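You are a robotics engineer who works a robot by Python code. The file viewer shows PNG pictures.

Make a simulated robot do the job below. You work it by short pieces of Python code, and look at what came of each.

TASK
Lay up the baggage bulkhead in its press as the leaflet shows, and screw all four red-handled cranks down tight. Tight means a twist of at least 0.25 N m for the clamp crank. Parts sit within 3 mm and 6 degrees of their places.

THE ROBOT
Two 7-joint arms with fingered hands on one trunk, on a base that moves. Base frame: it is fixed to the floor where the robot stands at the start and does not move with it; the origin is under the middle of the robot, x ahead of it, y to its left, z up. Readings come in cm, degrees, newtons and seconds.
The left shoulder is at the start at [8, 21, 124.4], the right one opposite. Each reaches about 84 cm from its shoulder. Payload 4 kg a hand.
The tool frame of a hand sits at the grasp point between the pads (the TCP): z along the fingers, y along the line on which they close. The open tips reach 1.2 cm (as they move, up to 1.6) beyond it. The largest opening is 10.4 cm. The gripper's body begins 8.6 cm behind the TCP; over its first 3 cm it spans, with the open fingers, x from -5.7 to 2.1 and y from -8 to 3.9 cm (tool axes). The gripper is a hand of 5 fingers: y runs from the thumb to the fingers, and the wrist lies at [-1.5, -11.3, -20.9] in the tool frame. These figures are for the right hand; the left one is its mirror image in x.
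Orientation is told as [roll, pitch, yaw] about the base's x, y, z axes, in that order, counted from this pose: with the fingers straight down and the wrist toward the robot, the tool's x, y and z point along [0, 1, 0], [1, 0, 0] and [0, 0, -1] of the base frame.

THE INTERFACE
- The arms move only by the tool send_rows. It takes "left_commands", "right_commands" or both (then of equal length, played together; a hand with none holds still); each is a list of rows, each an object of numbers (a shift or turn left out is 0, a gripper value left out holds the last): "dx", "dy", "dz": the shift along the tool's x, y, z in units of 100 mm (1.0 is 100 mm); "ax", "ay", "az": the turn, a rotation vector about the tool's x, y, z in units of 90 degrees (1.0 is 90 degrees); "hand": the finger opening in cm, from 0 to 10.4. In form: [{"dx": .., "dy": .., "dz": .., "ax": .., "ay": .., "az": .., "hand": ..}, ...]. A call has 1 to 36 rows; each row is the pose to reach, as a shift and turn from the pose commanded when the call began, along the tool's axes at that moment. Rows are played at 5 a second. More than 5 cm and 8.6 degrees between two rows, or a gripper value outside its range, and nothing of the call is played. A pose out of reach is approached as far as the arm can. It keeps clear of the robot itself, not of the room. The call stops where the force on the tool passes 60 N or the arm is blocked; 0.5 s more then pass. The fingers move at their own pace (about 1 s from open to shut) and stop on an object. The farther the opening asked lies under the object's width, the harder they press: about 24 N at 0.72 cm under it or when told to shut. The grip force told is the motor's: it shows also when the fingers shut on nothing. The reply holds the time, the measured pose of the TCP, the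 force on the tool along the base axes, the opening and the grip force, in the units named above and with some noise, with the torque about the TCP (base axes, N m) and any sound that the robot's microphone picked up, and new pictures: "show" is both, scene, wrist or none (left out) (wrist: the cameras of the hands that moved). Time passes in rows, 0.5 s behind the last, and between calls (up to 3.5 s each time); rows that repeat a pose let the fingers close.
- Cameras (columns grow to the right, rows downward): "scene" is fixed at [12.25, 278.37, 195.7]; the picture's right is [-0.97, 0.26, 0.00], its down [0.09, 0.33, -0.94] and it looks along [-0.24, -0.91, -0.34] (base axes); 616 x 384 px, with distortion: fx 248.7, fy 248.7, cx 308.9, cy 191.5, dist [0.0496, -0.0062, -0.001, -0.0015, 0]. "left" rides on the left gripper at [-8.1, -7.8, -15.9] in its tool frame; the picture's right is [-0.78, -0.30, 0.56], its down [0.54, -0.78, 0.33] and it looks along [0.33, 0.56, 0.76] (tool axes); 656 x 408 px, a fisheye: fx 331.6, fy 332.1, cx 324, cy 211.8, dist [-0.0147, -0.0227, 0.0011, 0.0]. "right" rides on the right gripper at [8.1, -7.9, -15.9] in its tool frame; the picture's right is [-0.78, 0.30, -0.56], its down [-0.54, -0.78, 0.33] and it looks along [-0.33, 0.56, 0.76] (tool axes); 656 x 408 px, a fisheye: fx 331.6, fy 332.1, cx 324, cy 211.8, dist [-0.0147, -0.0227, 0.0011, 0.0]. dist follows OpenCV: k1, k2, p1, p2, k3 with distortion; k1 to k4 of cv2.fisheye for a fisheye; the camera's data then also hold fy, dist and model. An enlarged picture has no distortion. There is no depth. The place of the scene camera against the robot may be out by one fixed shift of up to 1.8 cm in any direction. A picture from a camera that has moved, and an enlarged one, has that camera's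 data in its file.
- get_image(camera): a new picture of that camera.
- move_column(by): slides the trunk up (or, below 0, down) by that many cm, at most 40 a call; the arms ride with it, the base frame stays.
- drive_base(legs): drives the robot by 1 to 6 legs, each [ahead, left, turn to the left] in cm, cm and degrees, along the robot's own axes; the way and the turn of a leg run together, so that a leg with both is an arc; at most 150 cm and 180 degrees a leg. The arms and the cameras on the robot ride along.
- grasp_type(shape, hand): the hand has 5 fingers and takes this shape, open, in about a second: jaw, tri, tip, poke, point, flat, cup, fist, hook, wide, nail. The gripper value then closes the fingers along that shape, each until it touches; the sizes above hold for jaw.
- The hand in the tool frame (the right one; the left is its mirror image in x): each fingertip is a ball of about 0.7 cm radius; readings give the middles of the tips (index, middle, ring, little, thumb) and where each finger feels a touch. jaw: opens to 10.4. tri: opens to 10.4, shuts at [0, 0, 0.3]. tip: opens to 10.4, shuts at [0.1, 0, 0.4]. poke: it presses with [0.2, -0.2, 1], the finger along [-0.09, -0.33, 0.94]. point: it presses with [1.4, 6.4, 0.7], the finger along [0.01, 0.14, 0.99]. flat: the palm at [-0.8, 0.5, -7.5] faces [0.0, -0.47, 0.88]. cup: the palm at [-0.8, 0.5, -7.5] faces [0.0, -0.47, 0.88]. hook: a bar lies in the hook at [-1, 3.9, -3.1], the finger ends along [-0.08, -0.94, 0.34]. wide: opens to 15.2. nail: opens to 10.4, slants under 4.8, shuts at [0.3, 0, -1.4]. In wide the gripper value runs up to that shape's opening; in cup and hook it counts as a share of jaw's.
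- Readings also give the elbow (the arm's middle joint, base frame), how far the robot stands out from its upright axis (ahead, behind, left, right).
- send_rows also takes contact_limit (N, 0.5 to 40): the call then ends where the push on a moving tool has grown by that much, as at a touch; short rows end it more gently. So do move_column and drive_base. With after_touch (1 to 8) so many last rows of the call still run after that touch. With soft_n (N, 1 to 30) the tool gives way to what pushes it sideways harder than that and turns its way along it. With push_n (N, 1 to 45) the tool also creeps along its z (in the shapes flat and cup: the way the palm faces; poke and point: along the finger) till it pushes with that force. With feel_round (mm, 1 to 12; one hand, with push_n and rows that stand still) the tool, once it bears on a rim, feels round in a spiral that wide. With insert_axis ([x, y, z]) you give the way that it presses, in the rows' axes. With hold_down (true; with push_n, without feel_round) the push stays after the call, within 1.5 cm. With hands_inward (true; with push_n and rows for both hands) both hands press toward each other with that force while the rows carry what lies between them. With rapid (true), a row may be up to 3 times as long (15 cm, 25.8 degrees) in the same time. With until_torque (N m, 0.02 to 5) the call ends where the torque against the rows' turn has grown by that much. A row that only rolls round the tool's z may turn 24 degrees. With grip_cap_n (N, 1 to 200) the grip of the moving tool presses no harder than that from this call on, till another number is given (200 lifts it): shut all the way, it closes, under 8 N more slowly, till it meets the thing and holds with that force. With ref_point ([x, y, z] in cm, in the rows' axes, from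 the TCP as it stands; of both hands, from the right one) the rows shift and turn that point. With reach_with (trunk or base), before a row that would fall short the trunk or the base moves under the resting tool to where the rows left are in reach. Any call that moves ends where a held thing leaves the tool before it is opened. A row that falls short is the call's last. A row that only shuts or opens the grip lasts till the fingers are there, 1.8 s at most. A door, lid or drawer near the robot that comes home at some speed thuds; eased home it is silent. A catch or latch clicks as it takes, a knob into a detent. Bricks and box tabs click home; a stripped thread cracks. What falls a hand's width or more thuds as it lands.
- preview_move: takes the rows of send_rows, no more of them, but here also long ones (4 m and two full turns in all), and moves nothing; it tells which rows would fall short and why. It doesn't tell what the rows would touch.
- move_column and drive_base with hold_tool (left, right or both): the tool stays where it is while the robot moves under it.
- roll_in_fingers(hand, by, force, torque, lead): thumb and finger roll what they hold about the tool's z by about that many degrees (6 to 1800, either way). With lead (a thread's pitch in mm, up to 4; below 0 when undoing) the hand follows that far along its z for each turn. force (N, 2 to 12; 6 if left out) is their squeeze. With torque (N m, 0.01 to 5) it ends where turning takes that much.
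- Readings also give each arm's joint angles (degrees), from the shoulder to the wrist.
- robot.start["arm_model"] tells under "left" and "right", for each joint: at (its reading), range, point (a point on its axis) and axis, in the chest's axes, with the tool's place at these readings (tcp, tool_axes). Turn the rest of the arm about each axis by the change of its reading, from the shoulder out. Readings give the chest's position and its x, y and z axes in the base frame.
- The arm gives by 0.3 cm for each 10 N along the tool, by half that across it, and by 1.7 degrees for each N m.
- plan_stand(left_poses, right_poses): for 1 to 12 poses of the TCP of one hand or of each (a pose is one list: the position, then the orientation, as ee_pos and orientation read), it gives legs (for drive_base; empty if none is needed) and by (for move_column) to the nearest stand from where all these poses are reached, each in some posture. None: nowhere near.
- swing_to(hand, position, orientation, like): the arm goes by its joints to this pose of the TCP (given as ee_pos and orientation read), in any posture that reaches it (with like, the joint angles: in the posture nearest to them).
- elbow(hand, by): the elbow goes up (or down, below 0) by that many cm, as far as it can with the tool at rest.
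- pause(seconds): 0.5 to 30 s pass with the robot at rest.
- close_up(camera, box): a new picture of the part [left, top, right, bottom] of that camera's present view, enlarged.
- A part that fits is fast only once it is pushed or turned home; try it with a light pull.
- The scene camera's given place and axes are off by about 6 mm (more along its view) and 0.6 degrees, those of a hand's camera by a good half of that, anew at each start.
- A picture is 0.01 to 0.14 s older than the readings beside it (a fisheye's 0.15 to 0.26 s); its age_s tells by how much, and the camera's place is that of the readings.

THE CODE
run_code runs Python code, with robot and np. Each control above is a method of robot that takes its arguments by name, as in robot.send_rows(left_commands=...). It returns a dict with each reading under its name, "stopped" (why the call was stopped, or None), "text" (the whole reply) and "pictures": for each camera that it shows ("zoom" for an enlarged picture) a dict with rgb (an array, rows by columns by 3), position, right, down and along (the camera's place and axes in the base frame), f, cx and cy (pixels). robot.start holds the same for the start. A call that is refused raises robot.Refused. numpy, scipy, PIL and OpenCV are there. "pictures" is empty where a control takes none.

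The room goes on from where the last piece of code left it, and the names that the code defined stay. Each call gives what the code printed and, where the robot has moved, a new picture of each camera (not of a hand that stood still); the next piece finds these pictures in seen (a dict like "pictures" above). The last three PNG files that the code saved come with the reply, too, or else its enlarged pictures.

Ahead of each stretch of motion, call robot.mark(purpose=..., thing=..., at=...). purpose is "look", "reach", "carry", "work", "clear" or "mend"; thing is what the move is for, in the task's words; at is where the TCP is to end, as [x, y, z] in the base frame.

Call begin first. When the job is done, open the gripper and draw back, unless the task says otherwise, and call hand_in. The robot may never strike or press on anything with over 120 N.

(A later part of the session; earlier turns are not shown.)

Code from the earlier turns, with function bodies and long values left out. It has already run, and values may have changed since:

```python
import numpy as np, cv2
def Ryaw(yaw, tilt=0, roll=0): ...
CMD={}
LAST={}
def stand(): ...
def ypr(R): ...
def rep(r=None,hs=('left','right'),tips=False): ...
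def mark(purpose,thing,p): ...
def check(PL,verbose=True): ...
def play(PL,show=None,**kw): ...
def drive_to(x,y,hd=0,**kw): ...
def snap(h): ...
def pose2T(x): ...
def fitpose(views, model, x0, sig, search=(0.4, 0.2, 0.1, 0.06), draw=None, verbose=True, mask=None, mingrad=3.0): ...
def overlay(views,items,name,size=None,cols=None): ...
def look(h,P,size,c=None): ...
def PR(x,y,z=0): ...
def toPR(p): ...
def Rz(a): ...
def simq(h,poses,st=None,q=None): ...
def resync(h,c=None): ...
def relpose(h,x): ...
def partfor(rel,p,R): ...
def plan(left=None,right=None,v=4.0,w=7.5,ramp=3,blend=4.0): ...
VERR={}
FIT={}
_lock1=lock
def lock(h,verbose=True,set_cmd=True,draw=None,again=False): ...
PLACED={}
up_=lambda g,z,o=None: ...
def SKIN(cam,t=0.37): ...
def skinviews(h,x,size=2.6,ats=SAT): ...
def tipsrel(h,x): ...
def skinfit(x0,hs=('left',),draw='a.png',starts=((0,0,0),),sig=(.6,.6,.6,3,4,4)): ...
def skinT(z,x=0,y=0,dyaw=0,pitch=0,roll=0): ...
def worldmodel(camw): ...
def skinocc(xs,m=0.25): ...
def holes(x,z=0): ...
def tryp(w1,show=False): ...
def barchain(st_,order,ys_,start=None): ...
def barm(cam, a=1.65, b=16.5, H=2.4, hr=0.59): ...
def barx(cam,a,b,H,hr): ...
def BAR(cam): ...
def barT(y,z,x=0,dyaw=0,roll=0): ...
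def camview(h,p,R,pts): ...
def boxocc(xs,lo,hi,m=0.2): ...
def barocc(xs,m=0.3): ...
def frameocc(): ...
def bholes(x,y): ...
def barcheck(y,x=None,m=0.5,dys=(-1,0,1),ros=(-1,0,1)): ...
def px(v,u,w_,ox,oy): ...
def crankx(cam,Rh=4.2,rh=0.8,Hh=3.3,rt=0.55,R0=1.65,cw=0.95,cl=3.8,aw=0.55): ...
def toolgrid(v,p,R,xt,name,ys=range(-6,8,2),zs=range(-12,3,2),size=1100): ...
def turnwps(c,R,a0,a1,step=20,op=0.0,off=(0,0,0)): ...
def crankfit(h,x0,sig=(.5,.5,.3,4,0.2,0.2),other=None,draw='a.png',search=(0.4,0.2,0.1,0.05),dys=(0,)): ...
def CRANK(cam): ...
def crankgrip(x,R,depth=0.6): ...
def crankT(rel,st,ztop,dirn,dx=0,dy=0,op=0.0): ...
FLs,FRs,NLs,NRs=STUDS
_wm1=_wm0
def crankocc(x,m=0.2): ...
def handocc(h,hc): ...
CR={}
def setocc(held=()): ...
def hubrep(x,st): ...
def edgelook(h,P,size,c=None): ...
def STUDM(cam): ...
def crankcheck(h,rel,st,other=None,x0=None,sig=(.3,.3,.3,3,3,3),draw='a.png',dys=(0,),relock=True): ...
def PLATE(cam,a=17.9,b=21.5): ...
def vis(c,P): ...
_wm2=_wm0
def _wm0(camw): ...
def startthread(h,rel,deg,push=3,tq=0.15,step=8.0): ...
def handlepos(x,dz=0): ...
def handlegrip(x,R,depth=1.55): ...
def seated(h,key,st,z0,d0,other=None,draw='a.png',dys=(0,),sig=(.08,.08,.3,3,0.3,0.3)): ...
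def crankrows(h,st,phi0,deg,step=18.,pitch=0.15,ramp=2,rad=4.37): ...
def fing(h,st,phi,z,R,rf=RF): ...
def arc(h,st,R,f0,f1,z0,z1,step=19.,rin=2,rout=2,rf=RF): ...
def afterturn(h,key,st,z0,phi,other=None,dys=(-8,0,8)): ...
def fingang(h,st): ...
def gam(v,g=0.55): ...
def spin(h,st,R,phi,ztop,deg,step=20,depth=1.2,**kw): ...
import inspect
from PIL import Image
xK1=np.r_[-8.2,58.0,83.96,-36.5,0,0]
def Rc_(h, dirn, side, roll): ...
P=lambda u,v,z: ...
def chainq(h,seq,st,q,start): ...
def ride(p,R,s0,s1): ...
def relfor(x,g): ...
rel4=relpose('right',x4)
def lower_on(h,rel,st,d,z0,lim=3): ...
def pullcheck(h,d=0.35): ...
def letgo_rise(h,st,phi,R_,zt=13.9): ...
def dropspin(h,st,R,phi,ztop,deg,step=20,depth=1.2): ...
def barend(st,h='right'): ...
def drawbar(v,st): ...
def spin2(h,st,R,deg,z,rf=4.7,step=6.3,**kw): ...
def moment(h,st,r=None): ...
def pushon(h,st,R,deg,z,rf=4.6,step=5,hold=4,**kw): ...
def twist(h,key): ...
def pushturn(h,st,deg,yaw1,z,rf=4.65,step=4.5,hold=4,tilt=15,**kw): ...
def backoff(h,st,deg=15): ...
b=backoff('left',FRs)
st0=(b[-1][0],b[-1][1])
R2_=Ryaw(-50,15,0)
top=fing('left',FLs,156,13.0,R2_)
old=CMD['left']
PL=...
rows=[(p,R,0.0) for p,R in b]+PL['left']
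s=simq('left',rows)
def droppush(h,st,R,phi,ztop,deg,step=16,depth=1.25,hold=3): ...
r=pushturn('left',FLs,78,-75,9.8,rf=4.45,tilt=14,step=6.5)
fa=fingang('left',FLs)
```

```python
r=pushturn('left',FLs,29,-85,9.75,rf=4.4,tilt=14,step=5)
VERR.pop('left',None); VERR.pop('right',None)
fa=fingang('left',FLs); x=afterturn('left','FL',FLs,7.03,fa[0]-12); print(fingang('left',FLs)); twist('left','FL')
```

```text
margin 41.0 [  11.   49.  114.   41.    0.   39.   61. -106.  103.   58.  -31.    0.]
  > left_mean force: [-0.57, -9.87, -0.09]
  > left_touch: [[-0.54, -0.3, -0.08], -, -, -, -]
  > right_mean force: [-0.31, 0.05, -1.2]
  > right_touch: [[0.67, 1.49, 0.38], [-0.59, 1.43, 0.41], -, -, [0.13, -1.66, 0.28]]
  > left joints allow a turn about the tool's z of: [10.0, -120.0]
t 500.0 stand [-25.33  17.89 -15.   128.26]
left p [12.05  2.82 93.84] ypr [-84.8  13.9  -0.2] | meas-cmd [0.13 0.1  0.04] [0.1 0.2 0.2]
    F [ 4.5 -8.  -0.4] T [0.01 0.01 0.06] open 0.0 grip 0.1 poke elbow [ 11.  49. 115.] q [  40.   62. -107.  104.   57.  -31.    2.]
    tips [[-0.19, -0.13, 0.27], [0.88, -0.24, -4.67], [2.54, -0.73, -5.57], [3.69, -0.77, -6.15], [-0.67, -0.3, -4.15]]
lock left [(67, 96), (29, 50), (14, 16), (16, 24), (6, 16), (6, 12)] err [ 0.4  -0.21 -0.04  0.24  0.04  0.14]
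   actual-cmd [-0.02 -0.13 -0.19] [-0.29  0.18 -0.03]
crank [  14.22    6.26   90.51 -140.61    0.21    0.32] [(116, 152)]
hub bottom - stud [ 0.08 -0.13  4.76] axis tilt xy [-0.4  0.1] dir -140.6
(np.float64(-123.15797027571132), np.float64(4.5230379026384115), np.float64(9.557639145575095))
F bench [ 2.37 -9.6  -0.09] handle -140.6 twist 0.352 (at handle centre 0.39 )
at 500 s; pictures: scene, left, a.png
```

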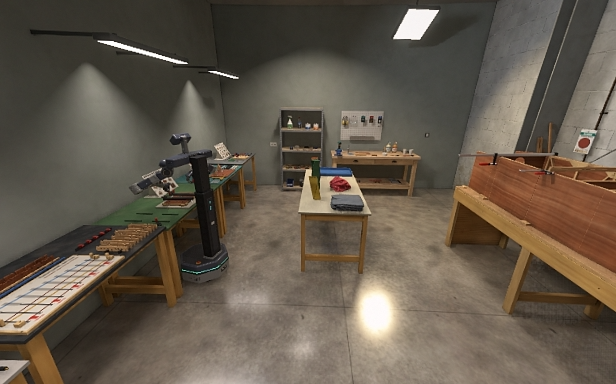

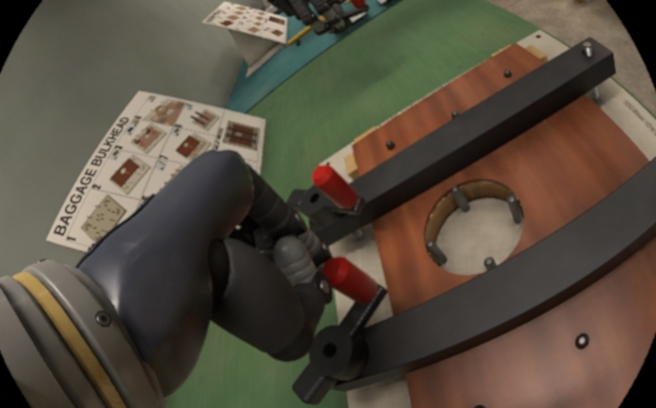

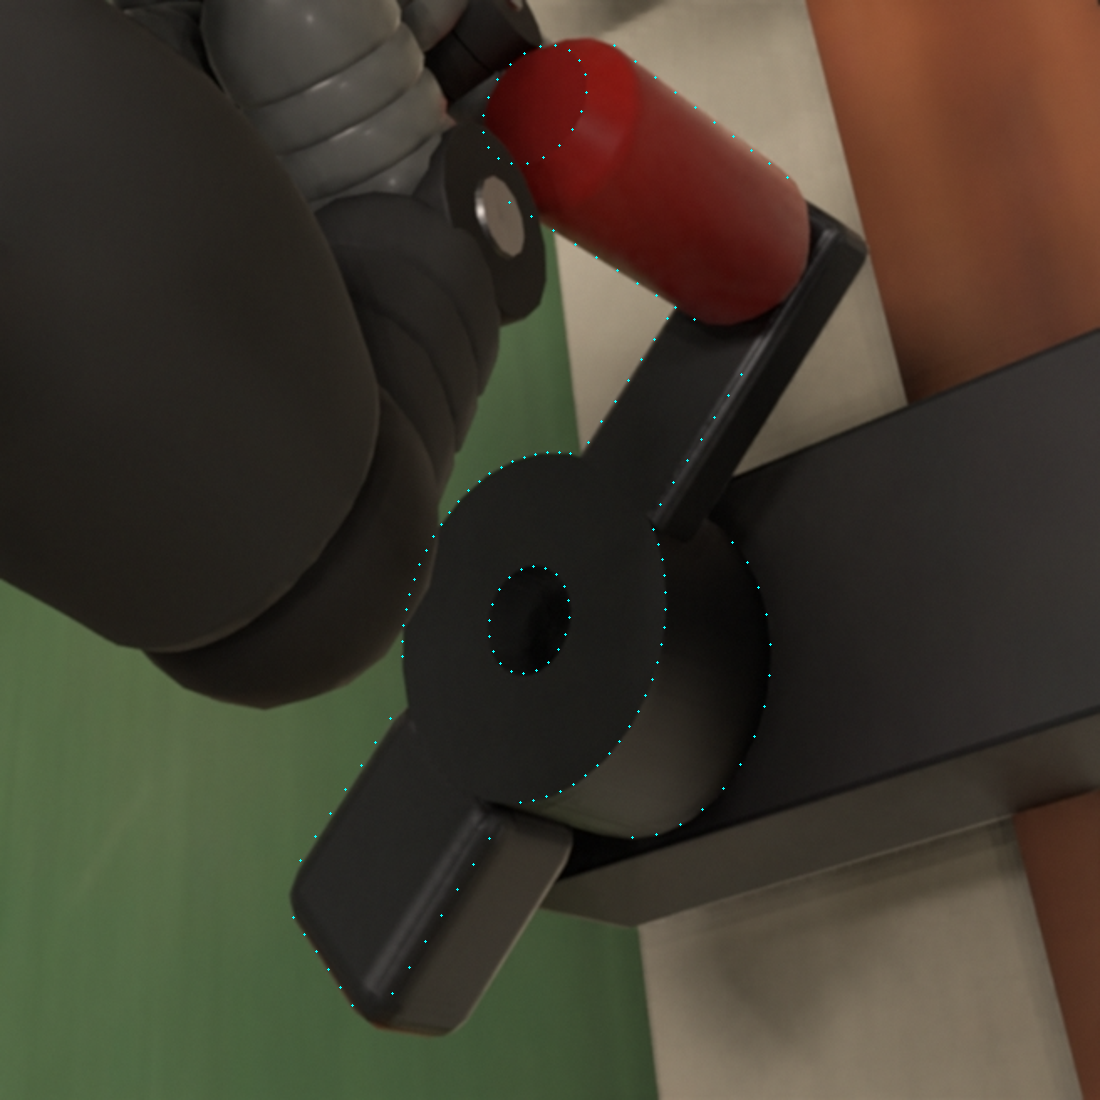

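```python
CR['FL']=np.r_[PR(*FLs,7.03),-140.6,0,0]
VERR.pop('right',None); setocc([partfor(rel4,*CMD['right'])]); lock('right',again=True)
x4=crankfit('right',partfor(rel4,*CMD['right']),sig=(.3,.3,.3,4,4,4),draw='a.png',search=(0.4,0.2,0.1,0.05)); rel4=relpose('right',x4); print(ypr(rel4[1]),rel4[0].round(2))
s_now=stand(); qL=np.radians(LAST['left_joint angles']); qR=np.radians(LAST['right_joint angles'])
g1=crankgrip(xK1,Ryaw(53.5,0,0)); rel1=relfor(xK1,g1)
def evalstand(st,yR=80,yL=30,turn=125,verbose=False):
    out={}
    s0=ride(*CMD['right'],s_now,st); T=crankT(rel4,NRs,10.3,yR+90); T2=crankT(rel4,NRs,7.7,yR+90); c=PR(*NRs,7.7); q=qR; o=[]
    Rp=Ryaw(yR-turn+20,15,0)
    for wp in ([up_(T,1,0),T],[T2],turnwps(c,T2[1],0,-turn,off=T2[0]-c),[fing('right',NRs,0,13.9,Rp)+(0,)],[a+(0,) for a in arc('right',NRs,Rp,0,-360,10.3,10.0,step=40)]):
        m,e,ez,q,s0=chainq('right',[wp],st,q,s0); o.append((round(m),round(e,1),round(ez)))
    out['R']=o
    s0=ride(CMD['left'][0]+[0,0,4],CMD['left'][1],s_now,st); T=crankT(rel1,NLs,10.3,yL-90); T2=crankT(rel1,NLs,7.7,yL-90); c=PR(*NLs,7.7); q=qL; o=[]
    Rp=Ryaw(yL-turn+20,15,0)
    for wp in ([up_(g1,12,0),up_(g1,4,0)],[up_(g1,0,0)],[up_(g1,8,0),up_(T,1,0),T],[T2],turnwps(c,T2[1],0,-turn,off=T2[0]-c),[fing('left',NLs,0,13.9,Rp)+(0,)],[a+(0,) for a in arc('left',NLs,Rp,0,-360,10.3,10.0,step=40)]):
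        m,e,ez,q,s0=chainq('left',[wp],st,q,s0); o.append((round(m),round(e,1),round(ez)))
    out['L']=o; return out
for st in [(-48,5,0,128.3),(-48,15,0,128.3),(-54,10,0,128.3),(-54,20,0,128.3),(-52,22,-15,128.3),(-58,14,0,128.3)]:
    o=evalstand(st); print(st); print('  R',o['R']); print('  L',o['L'])
```

```text
lock right [(66, 82), (68, 72), (8, 21), (11, 11), (7, 10), (9, 10)] err [ 0.13  0.03  0.01 -0.07 -0.02 -0.01]
   actual-cmd [ 0.02 -0.01 -0.02] [0.01 0.01 0.01]
crank [  4.59 -34.53  95.2  153.55   5.95   0.31] [(74, 109), (88, 101)]
[-88.55   0.33   3.32] [-0.07 -0.05 -0.28]
(-48, 5, 0, 128.3)
  R [(21, np.float64(0.0), 106), (29, np.float64(0.0), 105), (0, np.float64(0.0), 99), (0, np.float64(0.0), 99), (0, np.float64(0.2), 99)]
  L [(1, np.float64(0.0), 111), (7, np.float64(0.0), 109), (0, np.float64(0.0), 98), (3, np.float64(0.0), 98), (8, np.float64(0.0), 98), (14, np.float64(0.0), 98), (22, np.float64(0.0), 98)]
(-48, 15, 0, 128.3)
  R [(19, np.float64(0.0), 107), (17, np.float64(0.0), 106), (0, np.float64(0.0), 103), (1, np.float64(0.0), 103), (0, np.float64(5.2), 104)]
  L [(7, np.float64(0.0), 107), (6, np.float64(0.0), 106), (0, np.float64(0.0), 99), (3, np.float64(0.0), 100), (6, np.float64(0.0), 98), (23, np.float64(0.0), 99), (31, np.float64(0.0), 98)]
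(-54, 10, 0, 128.3)
  R [(21, np.float64(0.0), 108), (34, np.float64(0.0), 107), (0, np.float64(0.0), 99), (1, np.float64(0.0), 98), (0, np.float64(0.0), 99)]
  L [(15, np.float64(0.0), 109), (22, np.float64(0.0), 108), (0, np.float64(0.0), 104), (3, np.float64(0.0), 110), (6, np.float64(0.0), 110), (30, np.float64(0.0), 126), (0, np.float64(0.0), 127)]
(-54, 20, 0, 128.3)
  R [(21, np.float64(0.0), 110), (27, np.float64(0.0), 109), (0, np.float64(0.0), 100), (3, np.float64(0.0), 100), (0, np.float64(0.0), 102)]
  L [(23, np.float64(0.0), 105), (27, np.float64(0.0), 104), (0, np.float64(0.0), 101), (5, np.float64(0.0), 104), (8, np.float64(0.0), 101), (40, np.float64(0.0), 102), (46, np.float64(0.0), 99)]
(-52, 22, -15, 128.3)
  R [(21, np.float64(0.0), 111), (29, np.float64(0.0), 110), (21, np.float64(0.0), 98), (29, np.float64(0.0), 99), (0, np.float64(0.0), 99)]
  L [(0, np.float64(0.0), 110), (0, np.float64(0.0), 111), (0, np.float64(0.0), 98), (4, np.float64(0.0), 101), (7, np.float64(0.0), 98), (27, np.float64(0.0), 99), (34, np.float64(0.0), 98)]
(-58, 14, 0, 128.3)
  R [(21, np.float64(0.0), 110), (33, np.float64(0.0), 109), (13, np.float64(0.0), 98), (5, np.float64(0.0), 99), (2, np.float64(0.0), 98)]
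  L [(25, np.float64(0.0), 108), (34, np.float64(0.0), 107), (3, np.float64(0.0), 106), (6, np.float64(0.0), 108), (10, np.float64(0.0), 108), (54, np.float64(0.0), 116), (42, np.float64(0.0), 114)]
at 500 s; pictures: a.png
```

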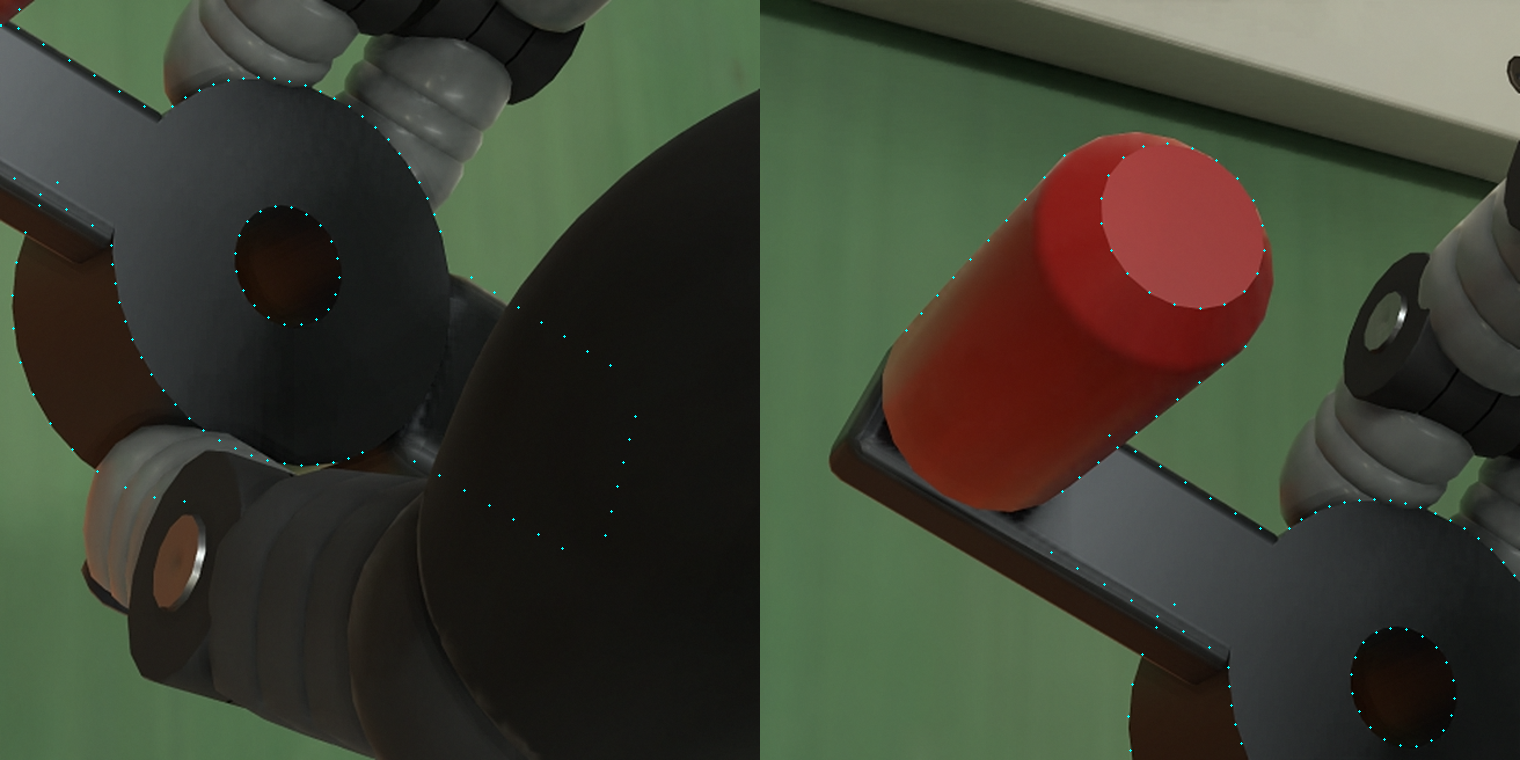

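```python
def evalR(st,yR,turn,yp):
    s0=ride(*CMD['right'],s_now,st); T=crankT(rel4,NRs,10.3,yR+88.5); T2=crankT(rel4,NRs,7.7,yR+88.5); c=PR(*NRs,7.7); q=qR; o=[]; Rp=Ryaw(yp,15,0)
    for wp in ([up_(T,1,0),T],[T2],turnwps(c,T2[1],0,-turn,off=T2[0]-c),[fing('right',NRs,0,13.9,Rp)+(0,)],[a+(0,) for a in arc('right',NRs,Rp,0,-360,10.3,10.0,step=40)]):
        m,e,ez,q,s0=chainq('right',[wp],st,q,s0); o.append((round(m),round(float(e),1),round(ez)))
    return o
def evalL(st,yL,turn,yp,roll=0):
    g1=crankgrip(xK1,Ryaw(53.5,0,roll)); rel1=relfor(xK1,g1)
    s0=ride(CMD['left'][0]+[0,0,4],CMD['left'][1],s_now,st); T=crankT(rel1,NLs,10.3,yL-90); T2=crankT(rel1,NLs,7.7,yL-90); c=PR(*NLs,7.7); q=qL; o=[]; Rp=Ryaw(yp,15,0)
    for wp in ([up_(g1,12,0),up_(g1,4,0)],[up_(g1,0,0)],[up_(g1,7,0),up_(T,0.5,0),T],[T2],turnwps(c,T2[1],0,-turn,off=T2[0]-c),[fing('left',NLs,0,13.9,Rp)+(0,)],[a+(0,) for a in arc('left',NLs,Rp,0,-360,10.3,10.0,step=40)]):
        m,e,ez,q,s0=chainq('left',[wp],st,q,s0); o.append((round(m),round(float(e),1),round(ez)))
    return o
import time; t0=time.time()
for st in [(-56,18,0,128.3),(-60,18,0,128.3),(-58,24,-8,128.3),(-60,12,0,128.3)]:
    print(st)
    for yR,yp in ((125,40),(105,20)): print('  R',yR,evalR(st,yR,115,yp))
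    for yL,yp,rl in ((-10,-100,0),(-10,-100,-10),(10,-90,-10)): print('  L',yL,rl,evalL(st,yL,115,yp,rl))
print(time.time()-t0)
```

```text
(-56, 18, 0, 128.3)
  R 125 [(11, 0.0, 114), (13, 0.0, 113), (3, 0.0, 102), (4, 0.0, 102), (1, 0.0, 104)]
  R 105 [(18, 0.0, 112), (20, 0.0, 111), (0, 0.0, 101), (0, 0.0, 101), (0, 0.0, 105)]
  L -10 0 [(26, 0.0, 106), (32, 0.0, 105), (19, 0.0, 105), (27, 0.0, 108), (31, 0.0, 108), (45, 0.0, 114), (57, 0.0, 111)]
  L -10 -10 [(17, 0.0, 105), (21, 0.0, 104), (21, 0.0, 103), (35, 0.0, 105), (34, 0.0, 105), (35, 0.0, 112), (54, 0.0, 109)]
  L 10 -10 [(17, 0.0, 105), (21, 0.0, 104), (18, 0.0, 102), (22, 0.0, 105), (26, 0.0, 105), (47, 0.0, 112), (55, 0.0, 108)]
(-60, 18, 0, 128.3)
  R 125 [(11, 0.0, 114), (13, 0.0, 114), (15, 0.0, 103), (21, 0.0, 103), (0, 0.0, 103)]
  R 105 [(19, 0.0, 113), (21, 0.0, 112), (20, 0.0, 101), (21, 0.0, 101), (0, 0.0, 105)]
  L -10 0 [(28, 0.0, 108), (39, 0.0, 107), (24, 0.0, 107), (33, 0.0, 110), (36, 0.0, 110), (42, 0.0, 115), (49, 0.0, 111)]
  L -10 -10 [(24, 0.0, 106), (33, 0.0, 105), (33, 0.0, 105), (41, 0.0, 107), (24, 0.0, 108), (26, 0.0, 114), (49, 0.0, 110)]
  L 10 -10 [(24, 0.0, 106), (33, 0.0, 105), (23, 0.0, 104), (27, 0.0, 107), (31, 0.0, 107), (45, 0.0, 113), (59, 0.0, 110)]
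(-58, 24, -8, 128.3)
  R 125 [(9, 0.0, 114), (10, 0.0, 116), (12, 0.0, 105), (28, 0.0, 105), (12, 0.0, 104)]
  R 105 [(16, 0.0, 114), (18, 0.0, 114), (20, 0.0, 102), (28, 0.0, 103), (0, 0.0, 103)]
  L -10 0 [(20, 0.0, 105), (26, 0.0, 104), (15, 0.0, 104), (27, 0.0, 108), (30, 0.0, 108), (46, 0.0, 113), (58, 0.0, 110)]
  L -10 -10 [(10, 0.0, 103), (12, 0.0, 102), (13, 0.0, 101), (34, 0.0, 106), (33, 0.0, 106), (35, 0.0, 112), (56, 0.0, 108)]
  L 10 -10 [(10, 0.0, 103), (12, 0.0, 102), (13, 0.0, 101), (22, 0.0, 106), (25, 0.0, 106), (48, 0.0, 111), (59, 0.0, 108)]
(-60, 12, 0, 128.3)
  R 125 [(15, 0.0, 113), (16, 0.0, 114), (19, 0.0, 102), (29, 0.0, 102), (3, 0.0, 102)]
  R 105 [(21, 0.0, 113), (25, 0.0, 112), (27, 0.0, 100), (30, 0.0, 100), (0, 0.0, 101)]
  L -10 0 [(26, 0.0, 109), (38, 0.0, 108), (28, 0.0, 108), (33, 0.0, 109), (37, 0.0, 109), (42, 0.0, 116), (52, 0.0, 112)]
  L -10 -10 [(19, 0.0, 108), (30, 0.0, 107), (29, 0.0, 106), (42, 0.0, 107), (30, 0.0, 107), (31, 0.0, 114), (49, 0.0, 111)]
  L 10 -10 [(19, 0.0, 108), (30, 0.0, 107), (25, 0.0, 105), (27, 0.0, 106), (31, 0.0, 106), (45, 0.0, 114), (57, 0.0, 111)]
5.366567611694336
at 500 s; pictures: none, as the robot has not moved
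```

```python
st=(-60,12,0,128.3)
for yR,tn,yp in ((100,110,70),(100,110,90),(90,100,80)): print(yR,yp,evalR(st,yR,tn,yp))
VERR.pop('left',None); resync('left')
b=backoff('left',FLs); pb,Rb=b[-1]
rows=[(p,R,0.0) for p,R in b]+[(pb+[0,0,dz],Rz(a)@Rb,0.0) for dz,a in ((1.8,3),(3.3,8),(4.0,11))]
s=simq('left',rows); assert s[:,3].min()>5 and check({'left':rows})
mark('clear','crank',rows[-1][0]); r=play({'left':rows}); rep(r,('left',))
print(toPR(CMD['left'][0]))
```

```text
100 70 [(21, 0.0, 112), (27, 0.0, 111), (29, 0.0, 100), (28, 0.0, 100), (25, 0.0, 106)]
100 90 [(21, 0.0, 112), (27, 0.0, 111), (29, 0.0, 100), (28, 0.0, 100), (28, 0.0, 108)]
90 80 [(21, 0.0, 111), (32, 0.0, 110), (29, 0.0, 100), (28, 0.0, 100), (32, 0.0, 107)]
left cam-cmd [0.12 0.17 0.16] [0.43 0.09 0.12] cam-meas [-0.04 -0.07 -0.08]
  > right_touch: [[0.64, 1.44, 0.42], [-0.55, 1.24, 0.26], -, -, [0.13, -1.8, 0.29]]
  > left joints allow a turn about the tool's z of: [190.0, -90.0]
t 501.6 stand [-25.34  17.88 -15.   128.16]
left p [13.06  2.42 98.95] ypr [-74.2  14.   -0.1] | meas-cmd [-0.19  0.21 -0.11] [-0.1 -0.2 -0.3]
    F [ 0.4 -0.6  0.6] T [-0.02 -0.01 -0.01] open 0.0 grip 0.1 poke elbow [ 11.  48. 113.] q [ 38.  60. -98. 112.  43. -46.  21.]
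[13.36357177  2.61868527 15.30885764]
at 502 s; pictures: scene, left
```

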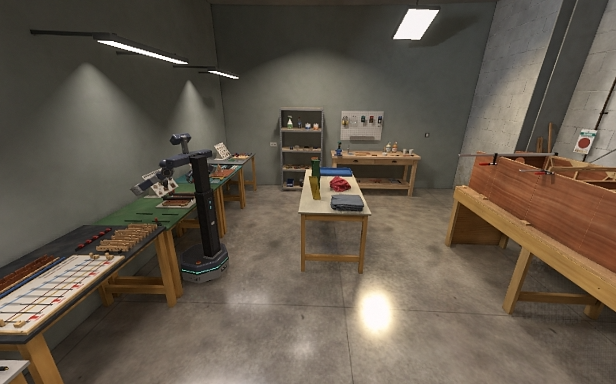

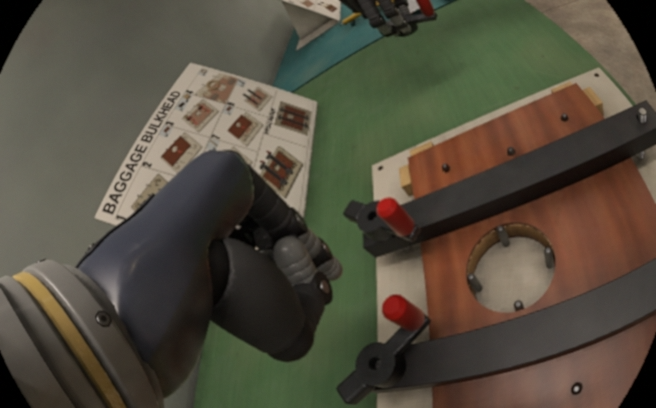

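```python
VERR.pop('left',None); setocc([]); lock('left',again=True)
xx=seated('left','FL',FLs,7.04,-140.6,draw=None); xx=seated('left','FR',FRs,7.04,140.1,draw=None)
CR['FL'][2]=CR['FR'][2]=83.75+7.04
mark('carry','crank',[-17.5,-31,95]); r=drive_to(-60,12,0)
for h in('left','right'):
    VERR.pop(h,None); resync(h); setocc([partfor(rel4,*CMD['right'])]); lock(h,again=True)
print(CMD['left'][0].round(2),ypr(CMD['left'][1]),CMD['right'][0].round(2),ypr(CMD['right'][1]))
Image.fromarray(snap('left')['rgb']).resize((1312,816)).save('a.png')
```

```text
lock left [(54, 96), (29, 95), (12, 35), (4, 16), (16, 23), (3, 13)] err [0.39 0.06 0.09 0.34 0.18 0.26]
   actual-cmd [-0.35 -0.03 -0.38] [-0.35 -0.29 -0.59]
crank [  14.25    6.19   90.41 -141.13    0.23    0.77] [(129, 152)]
hub bottom - stud [ 0.12 -0.2   4.66] axis tilt xy [-0.7  0.5] dir -141.1
crank [ 14.25  -7.41  90.54 140.42   0.53   0.23] [(99, 152)]
hub bottom - stud [ 0.15 -0.21  4.78] axis tilt xy [-0.3  0.5] dir 140.4
  > right_touch: [[0.72, 1.46, 0.45], [-0.69, 1.33, 0.28], -, -, [0.08, -1.79, 0.28]]
t 504.4 stand [-60.19  12.49   0.   128.1 ]
left p [-19.37   7.11  99.08] ypr [-59.6  13.9  -0.2] | meas-cmd [0. 0. 0.] [0. 0. 0.]
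    F [ 0.   0.2 -0.1] T [-0.01  0.02  0.  ] open 0.0 grip 0.0 poke elbow [-33.  51. 113.] q [ 38.  60. -98. 112.  43. -46.  20.]
right p [-18.01 -30.85  94.93] ypr [79.7 -0.1 -2.6] | meas-cmd [0. 0. 0.] [0. 0. 0.]
    F [-0.6 -0.2 -0.9] T [ 0.03 -0.03  0.  ] open 2.46 grip 13.9 tri elbow [-49. -35. 113.] q [ 78.  62. -72.  66.  94. -95. -95.]
left cam-cmd [-0.18 -0.23 -0.01] [ 0.01 -0.14  0.1 ] cam-meas [-0.18 -0.23 -0.01]
lock left [(77, 134), (59, 62), (19, 19), (11, 12), (0, 9), (0, 8)] err [-0.08  0.15 -0.05 -0.26  0.    0.1 ]
   actual-cmd [0.22 0.03 0.05] [0.04 0.17 0.  ]
right cam-cmd [-0.21  0.01  0.1 ] [-0.12 -0.13  0.08] cam-meas [-0.21  0.01  0.1 ]
lock right [(70, 122), (17, 47), (24, 26), (3, 20)] err [ 0.28  0.26  0.04 -0.01  0.13  0.75]
   actual-cmd [ 0.43  0.35 -0.54] [ 0.34 -0.16  0.05]
[-19.33   6.92  99.13] [-59.5   13.84  -0.2 ] [-17.79 -30.49  94.49] [79.83  0.17 -2.84]
at 504 s; pictures: scene, right, left, a.png
```

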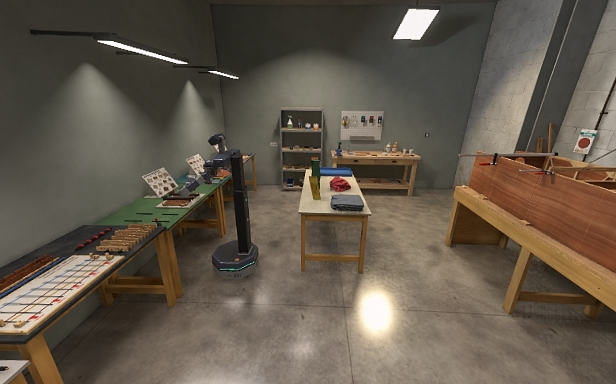

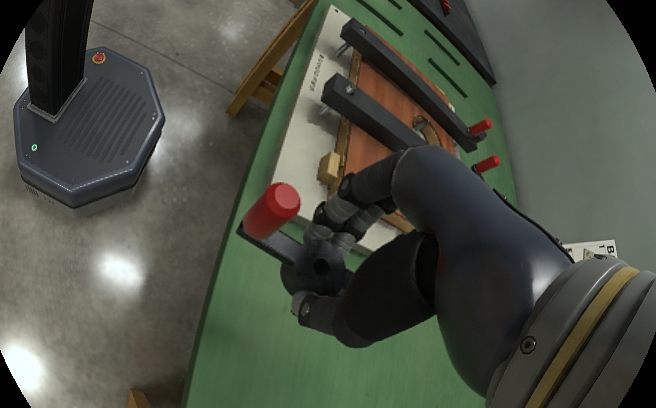

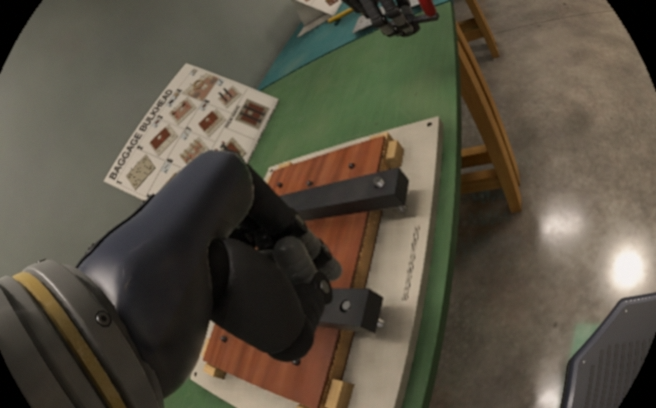

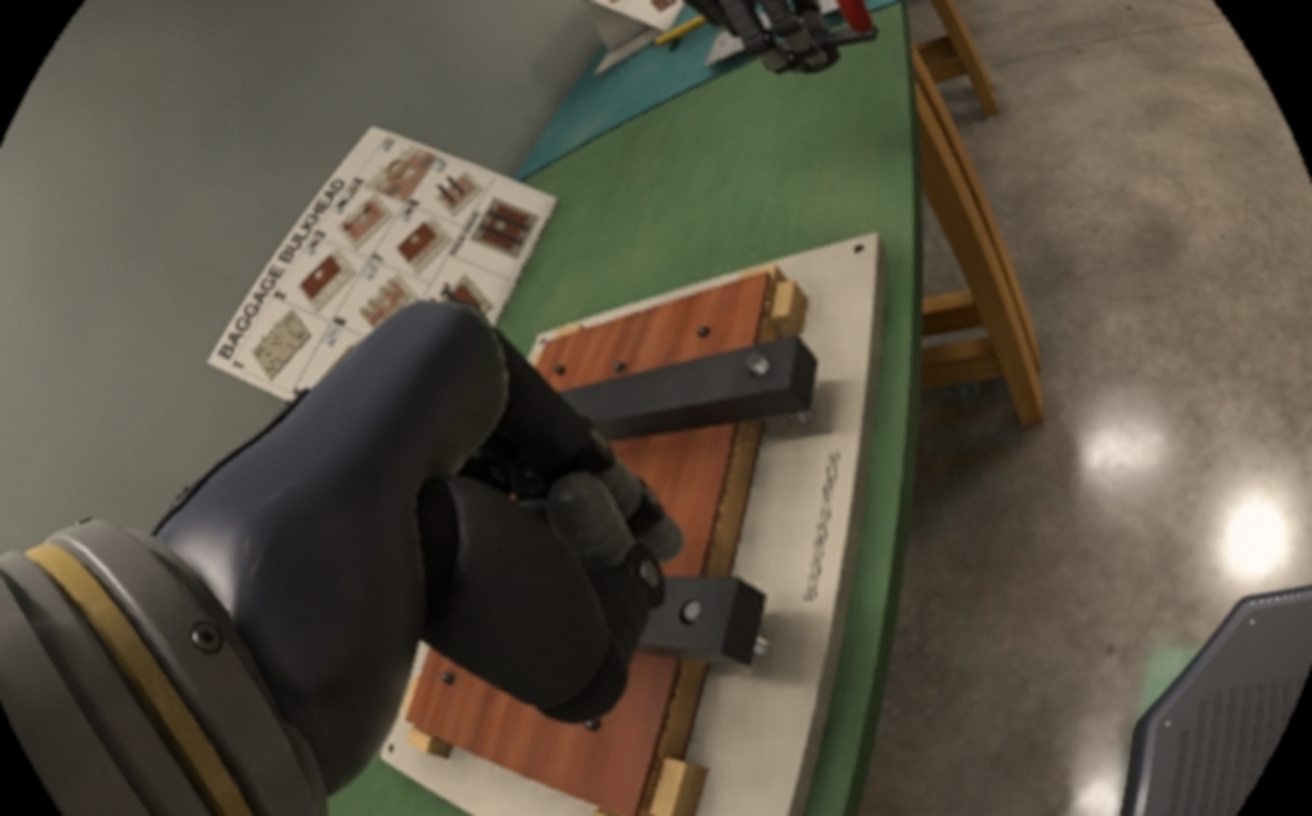

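```python
vs=[look('left',PR(*NRs,4.0),3.5),look('left',PR(*NLs,4.0),3.5),look('right',PR(*NRs,4.0),3.5),look('right',PR(*NLs,4.0),3.5)]
print(PLACED['Ba'].round(2),PLACED['Bb'].round(2))
overlay(vs,[(BAR,PLACED['Ba']),(BAR,PLACED['Bb'])],'a.png',cols=2)
import dis
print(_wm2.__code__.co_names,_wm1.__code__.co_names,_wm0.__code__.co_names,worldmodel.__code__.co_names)
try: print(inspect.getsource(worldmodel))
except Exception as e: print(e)
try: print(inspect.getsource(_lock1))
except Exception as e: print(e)
```

```text
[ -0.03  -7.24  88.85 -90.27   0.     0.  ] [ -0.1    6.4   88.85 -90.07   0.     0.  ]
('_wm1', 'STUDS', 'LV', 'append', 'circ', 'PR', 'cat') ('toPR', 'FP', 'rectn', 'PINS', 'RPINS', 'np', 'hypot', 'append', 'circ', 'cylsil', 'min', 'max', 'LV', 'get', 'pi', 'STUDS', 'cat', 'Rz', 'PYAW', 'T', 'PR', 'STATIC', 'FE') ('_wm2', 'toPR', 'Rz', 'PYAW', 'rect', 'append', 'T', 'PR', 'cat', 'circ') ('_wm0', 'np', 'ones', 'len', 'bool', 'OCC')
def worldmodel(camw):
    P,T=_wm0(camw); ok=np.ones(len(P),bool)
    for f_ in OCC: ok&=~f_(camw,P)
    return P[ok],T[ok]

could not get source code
at 504 s; pictures: a.png
```

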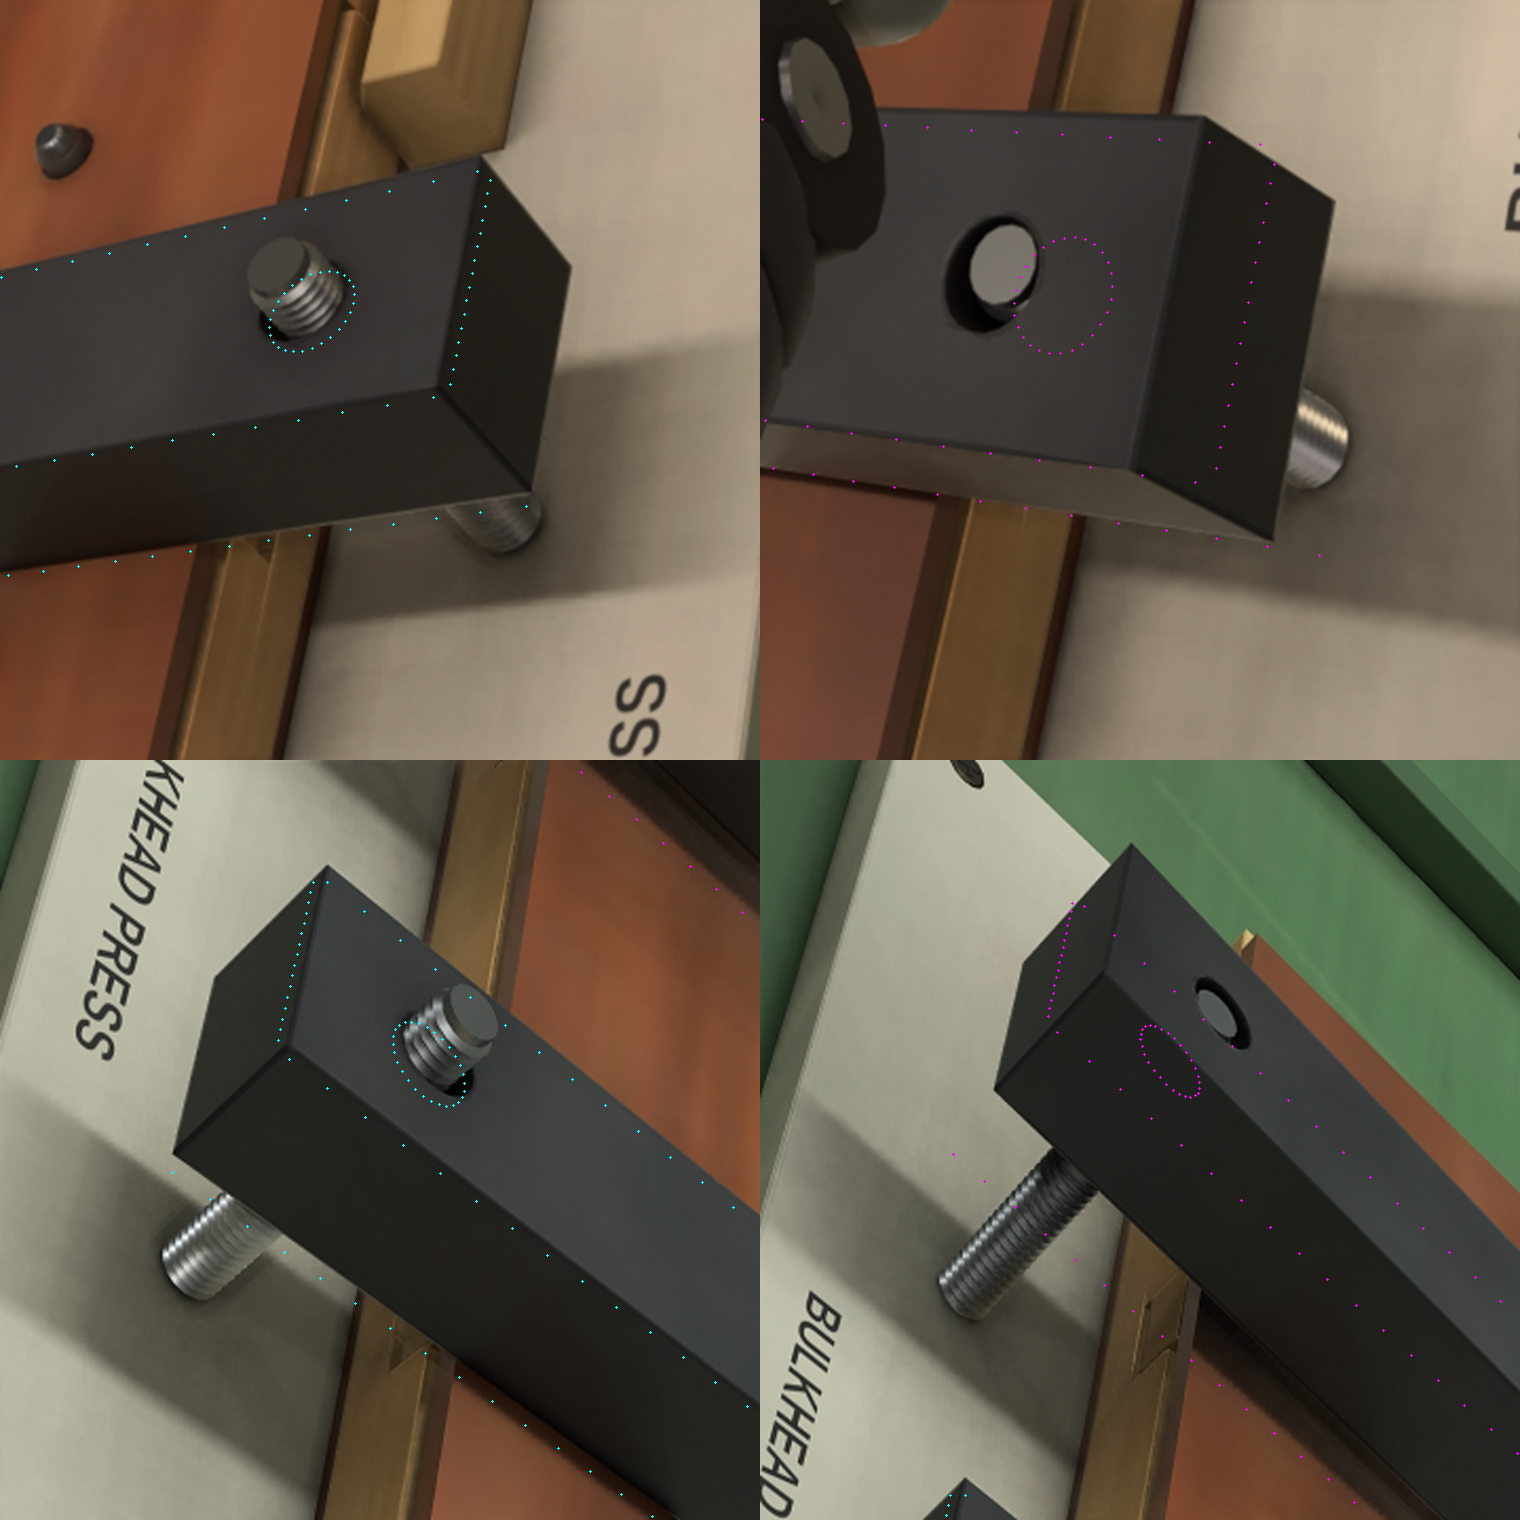

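```python
Pm=SKIN(np.array([0,0,50.]))[0] if callable(SKIN) else SKIN[0]; print('skin extent',Pm.min(0).round(2),Pm.max(0).round(2),PLACED['A'].round(2))
Pm=BAR(np.array([0,0,50.]))[0]; print('bar extent',Pm.min(0).round(2),Pm.max(0).round(2))
vs=[look('left',PR(*NLs,5.0),4),look('right',PR(*NLs,5.0),4),look('right',PR(-4,6.8,5.0),6),look('right',PR(8,6.8,5.0),6)]
best=[]
for a4,a5 in ((0,2),(0,-2),(2,0),(-2,0)):
    x0=PLACED['Bb']+[0.1,0,0.43,0,a4,a5]; xx=fitpose(vs,BAR,x0,(.2,.2,.3,.5,1,1),search=(0.4,0.2,0.1,0.05),verbose=False); best.append((sum(a for a,b in FIT['inl']),xx))
best.sort(key=lambda t:-t[0]); xb=best[0][1]; print(best[0][0],xb.round(2)); q,Q=pose2T(xb); print('ends',toPR(q+Q@[0,14.25,0]).round(2),toPR(q+Q@[0,-14.25,0]).round(2))
overlay(vs,[(BAR,xb)],'a.png',cols=2)
vs=[look('right',PR(-11.5,2,2.0),4),look('right',PR(-11.5,-13,2.0),4),look('left',PR(-11.5,13,2.0),4),look('left',PR(-11.5,0,2.0),4)]
overlay(vs,[(SKIN,PLACED['A'])],'b.png',cols=2)
```

```text
skin extent [-11.5 -17.    0. ] [11.5 17.   0. ] [-0.12 -0.37 86.43 -0.17  0.    0.  ]
bar extent [ -1.68 -16.47   0.  ] [ 1.68 16.47  0.  ]
289 [  0.07   6.74  89.19 -89.17   0.58  -2.57]
ends [14.41  7.37  4.79] [-14.06   6.86   6.07]
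at 504 s; pictures: a.png, b.png
```

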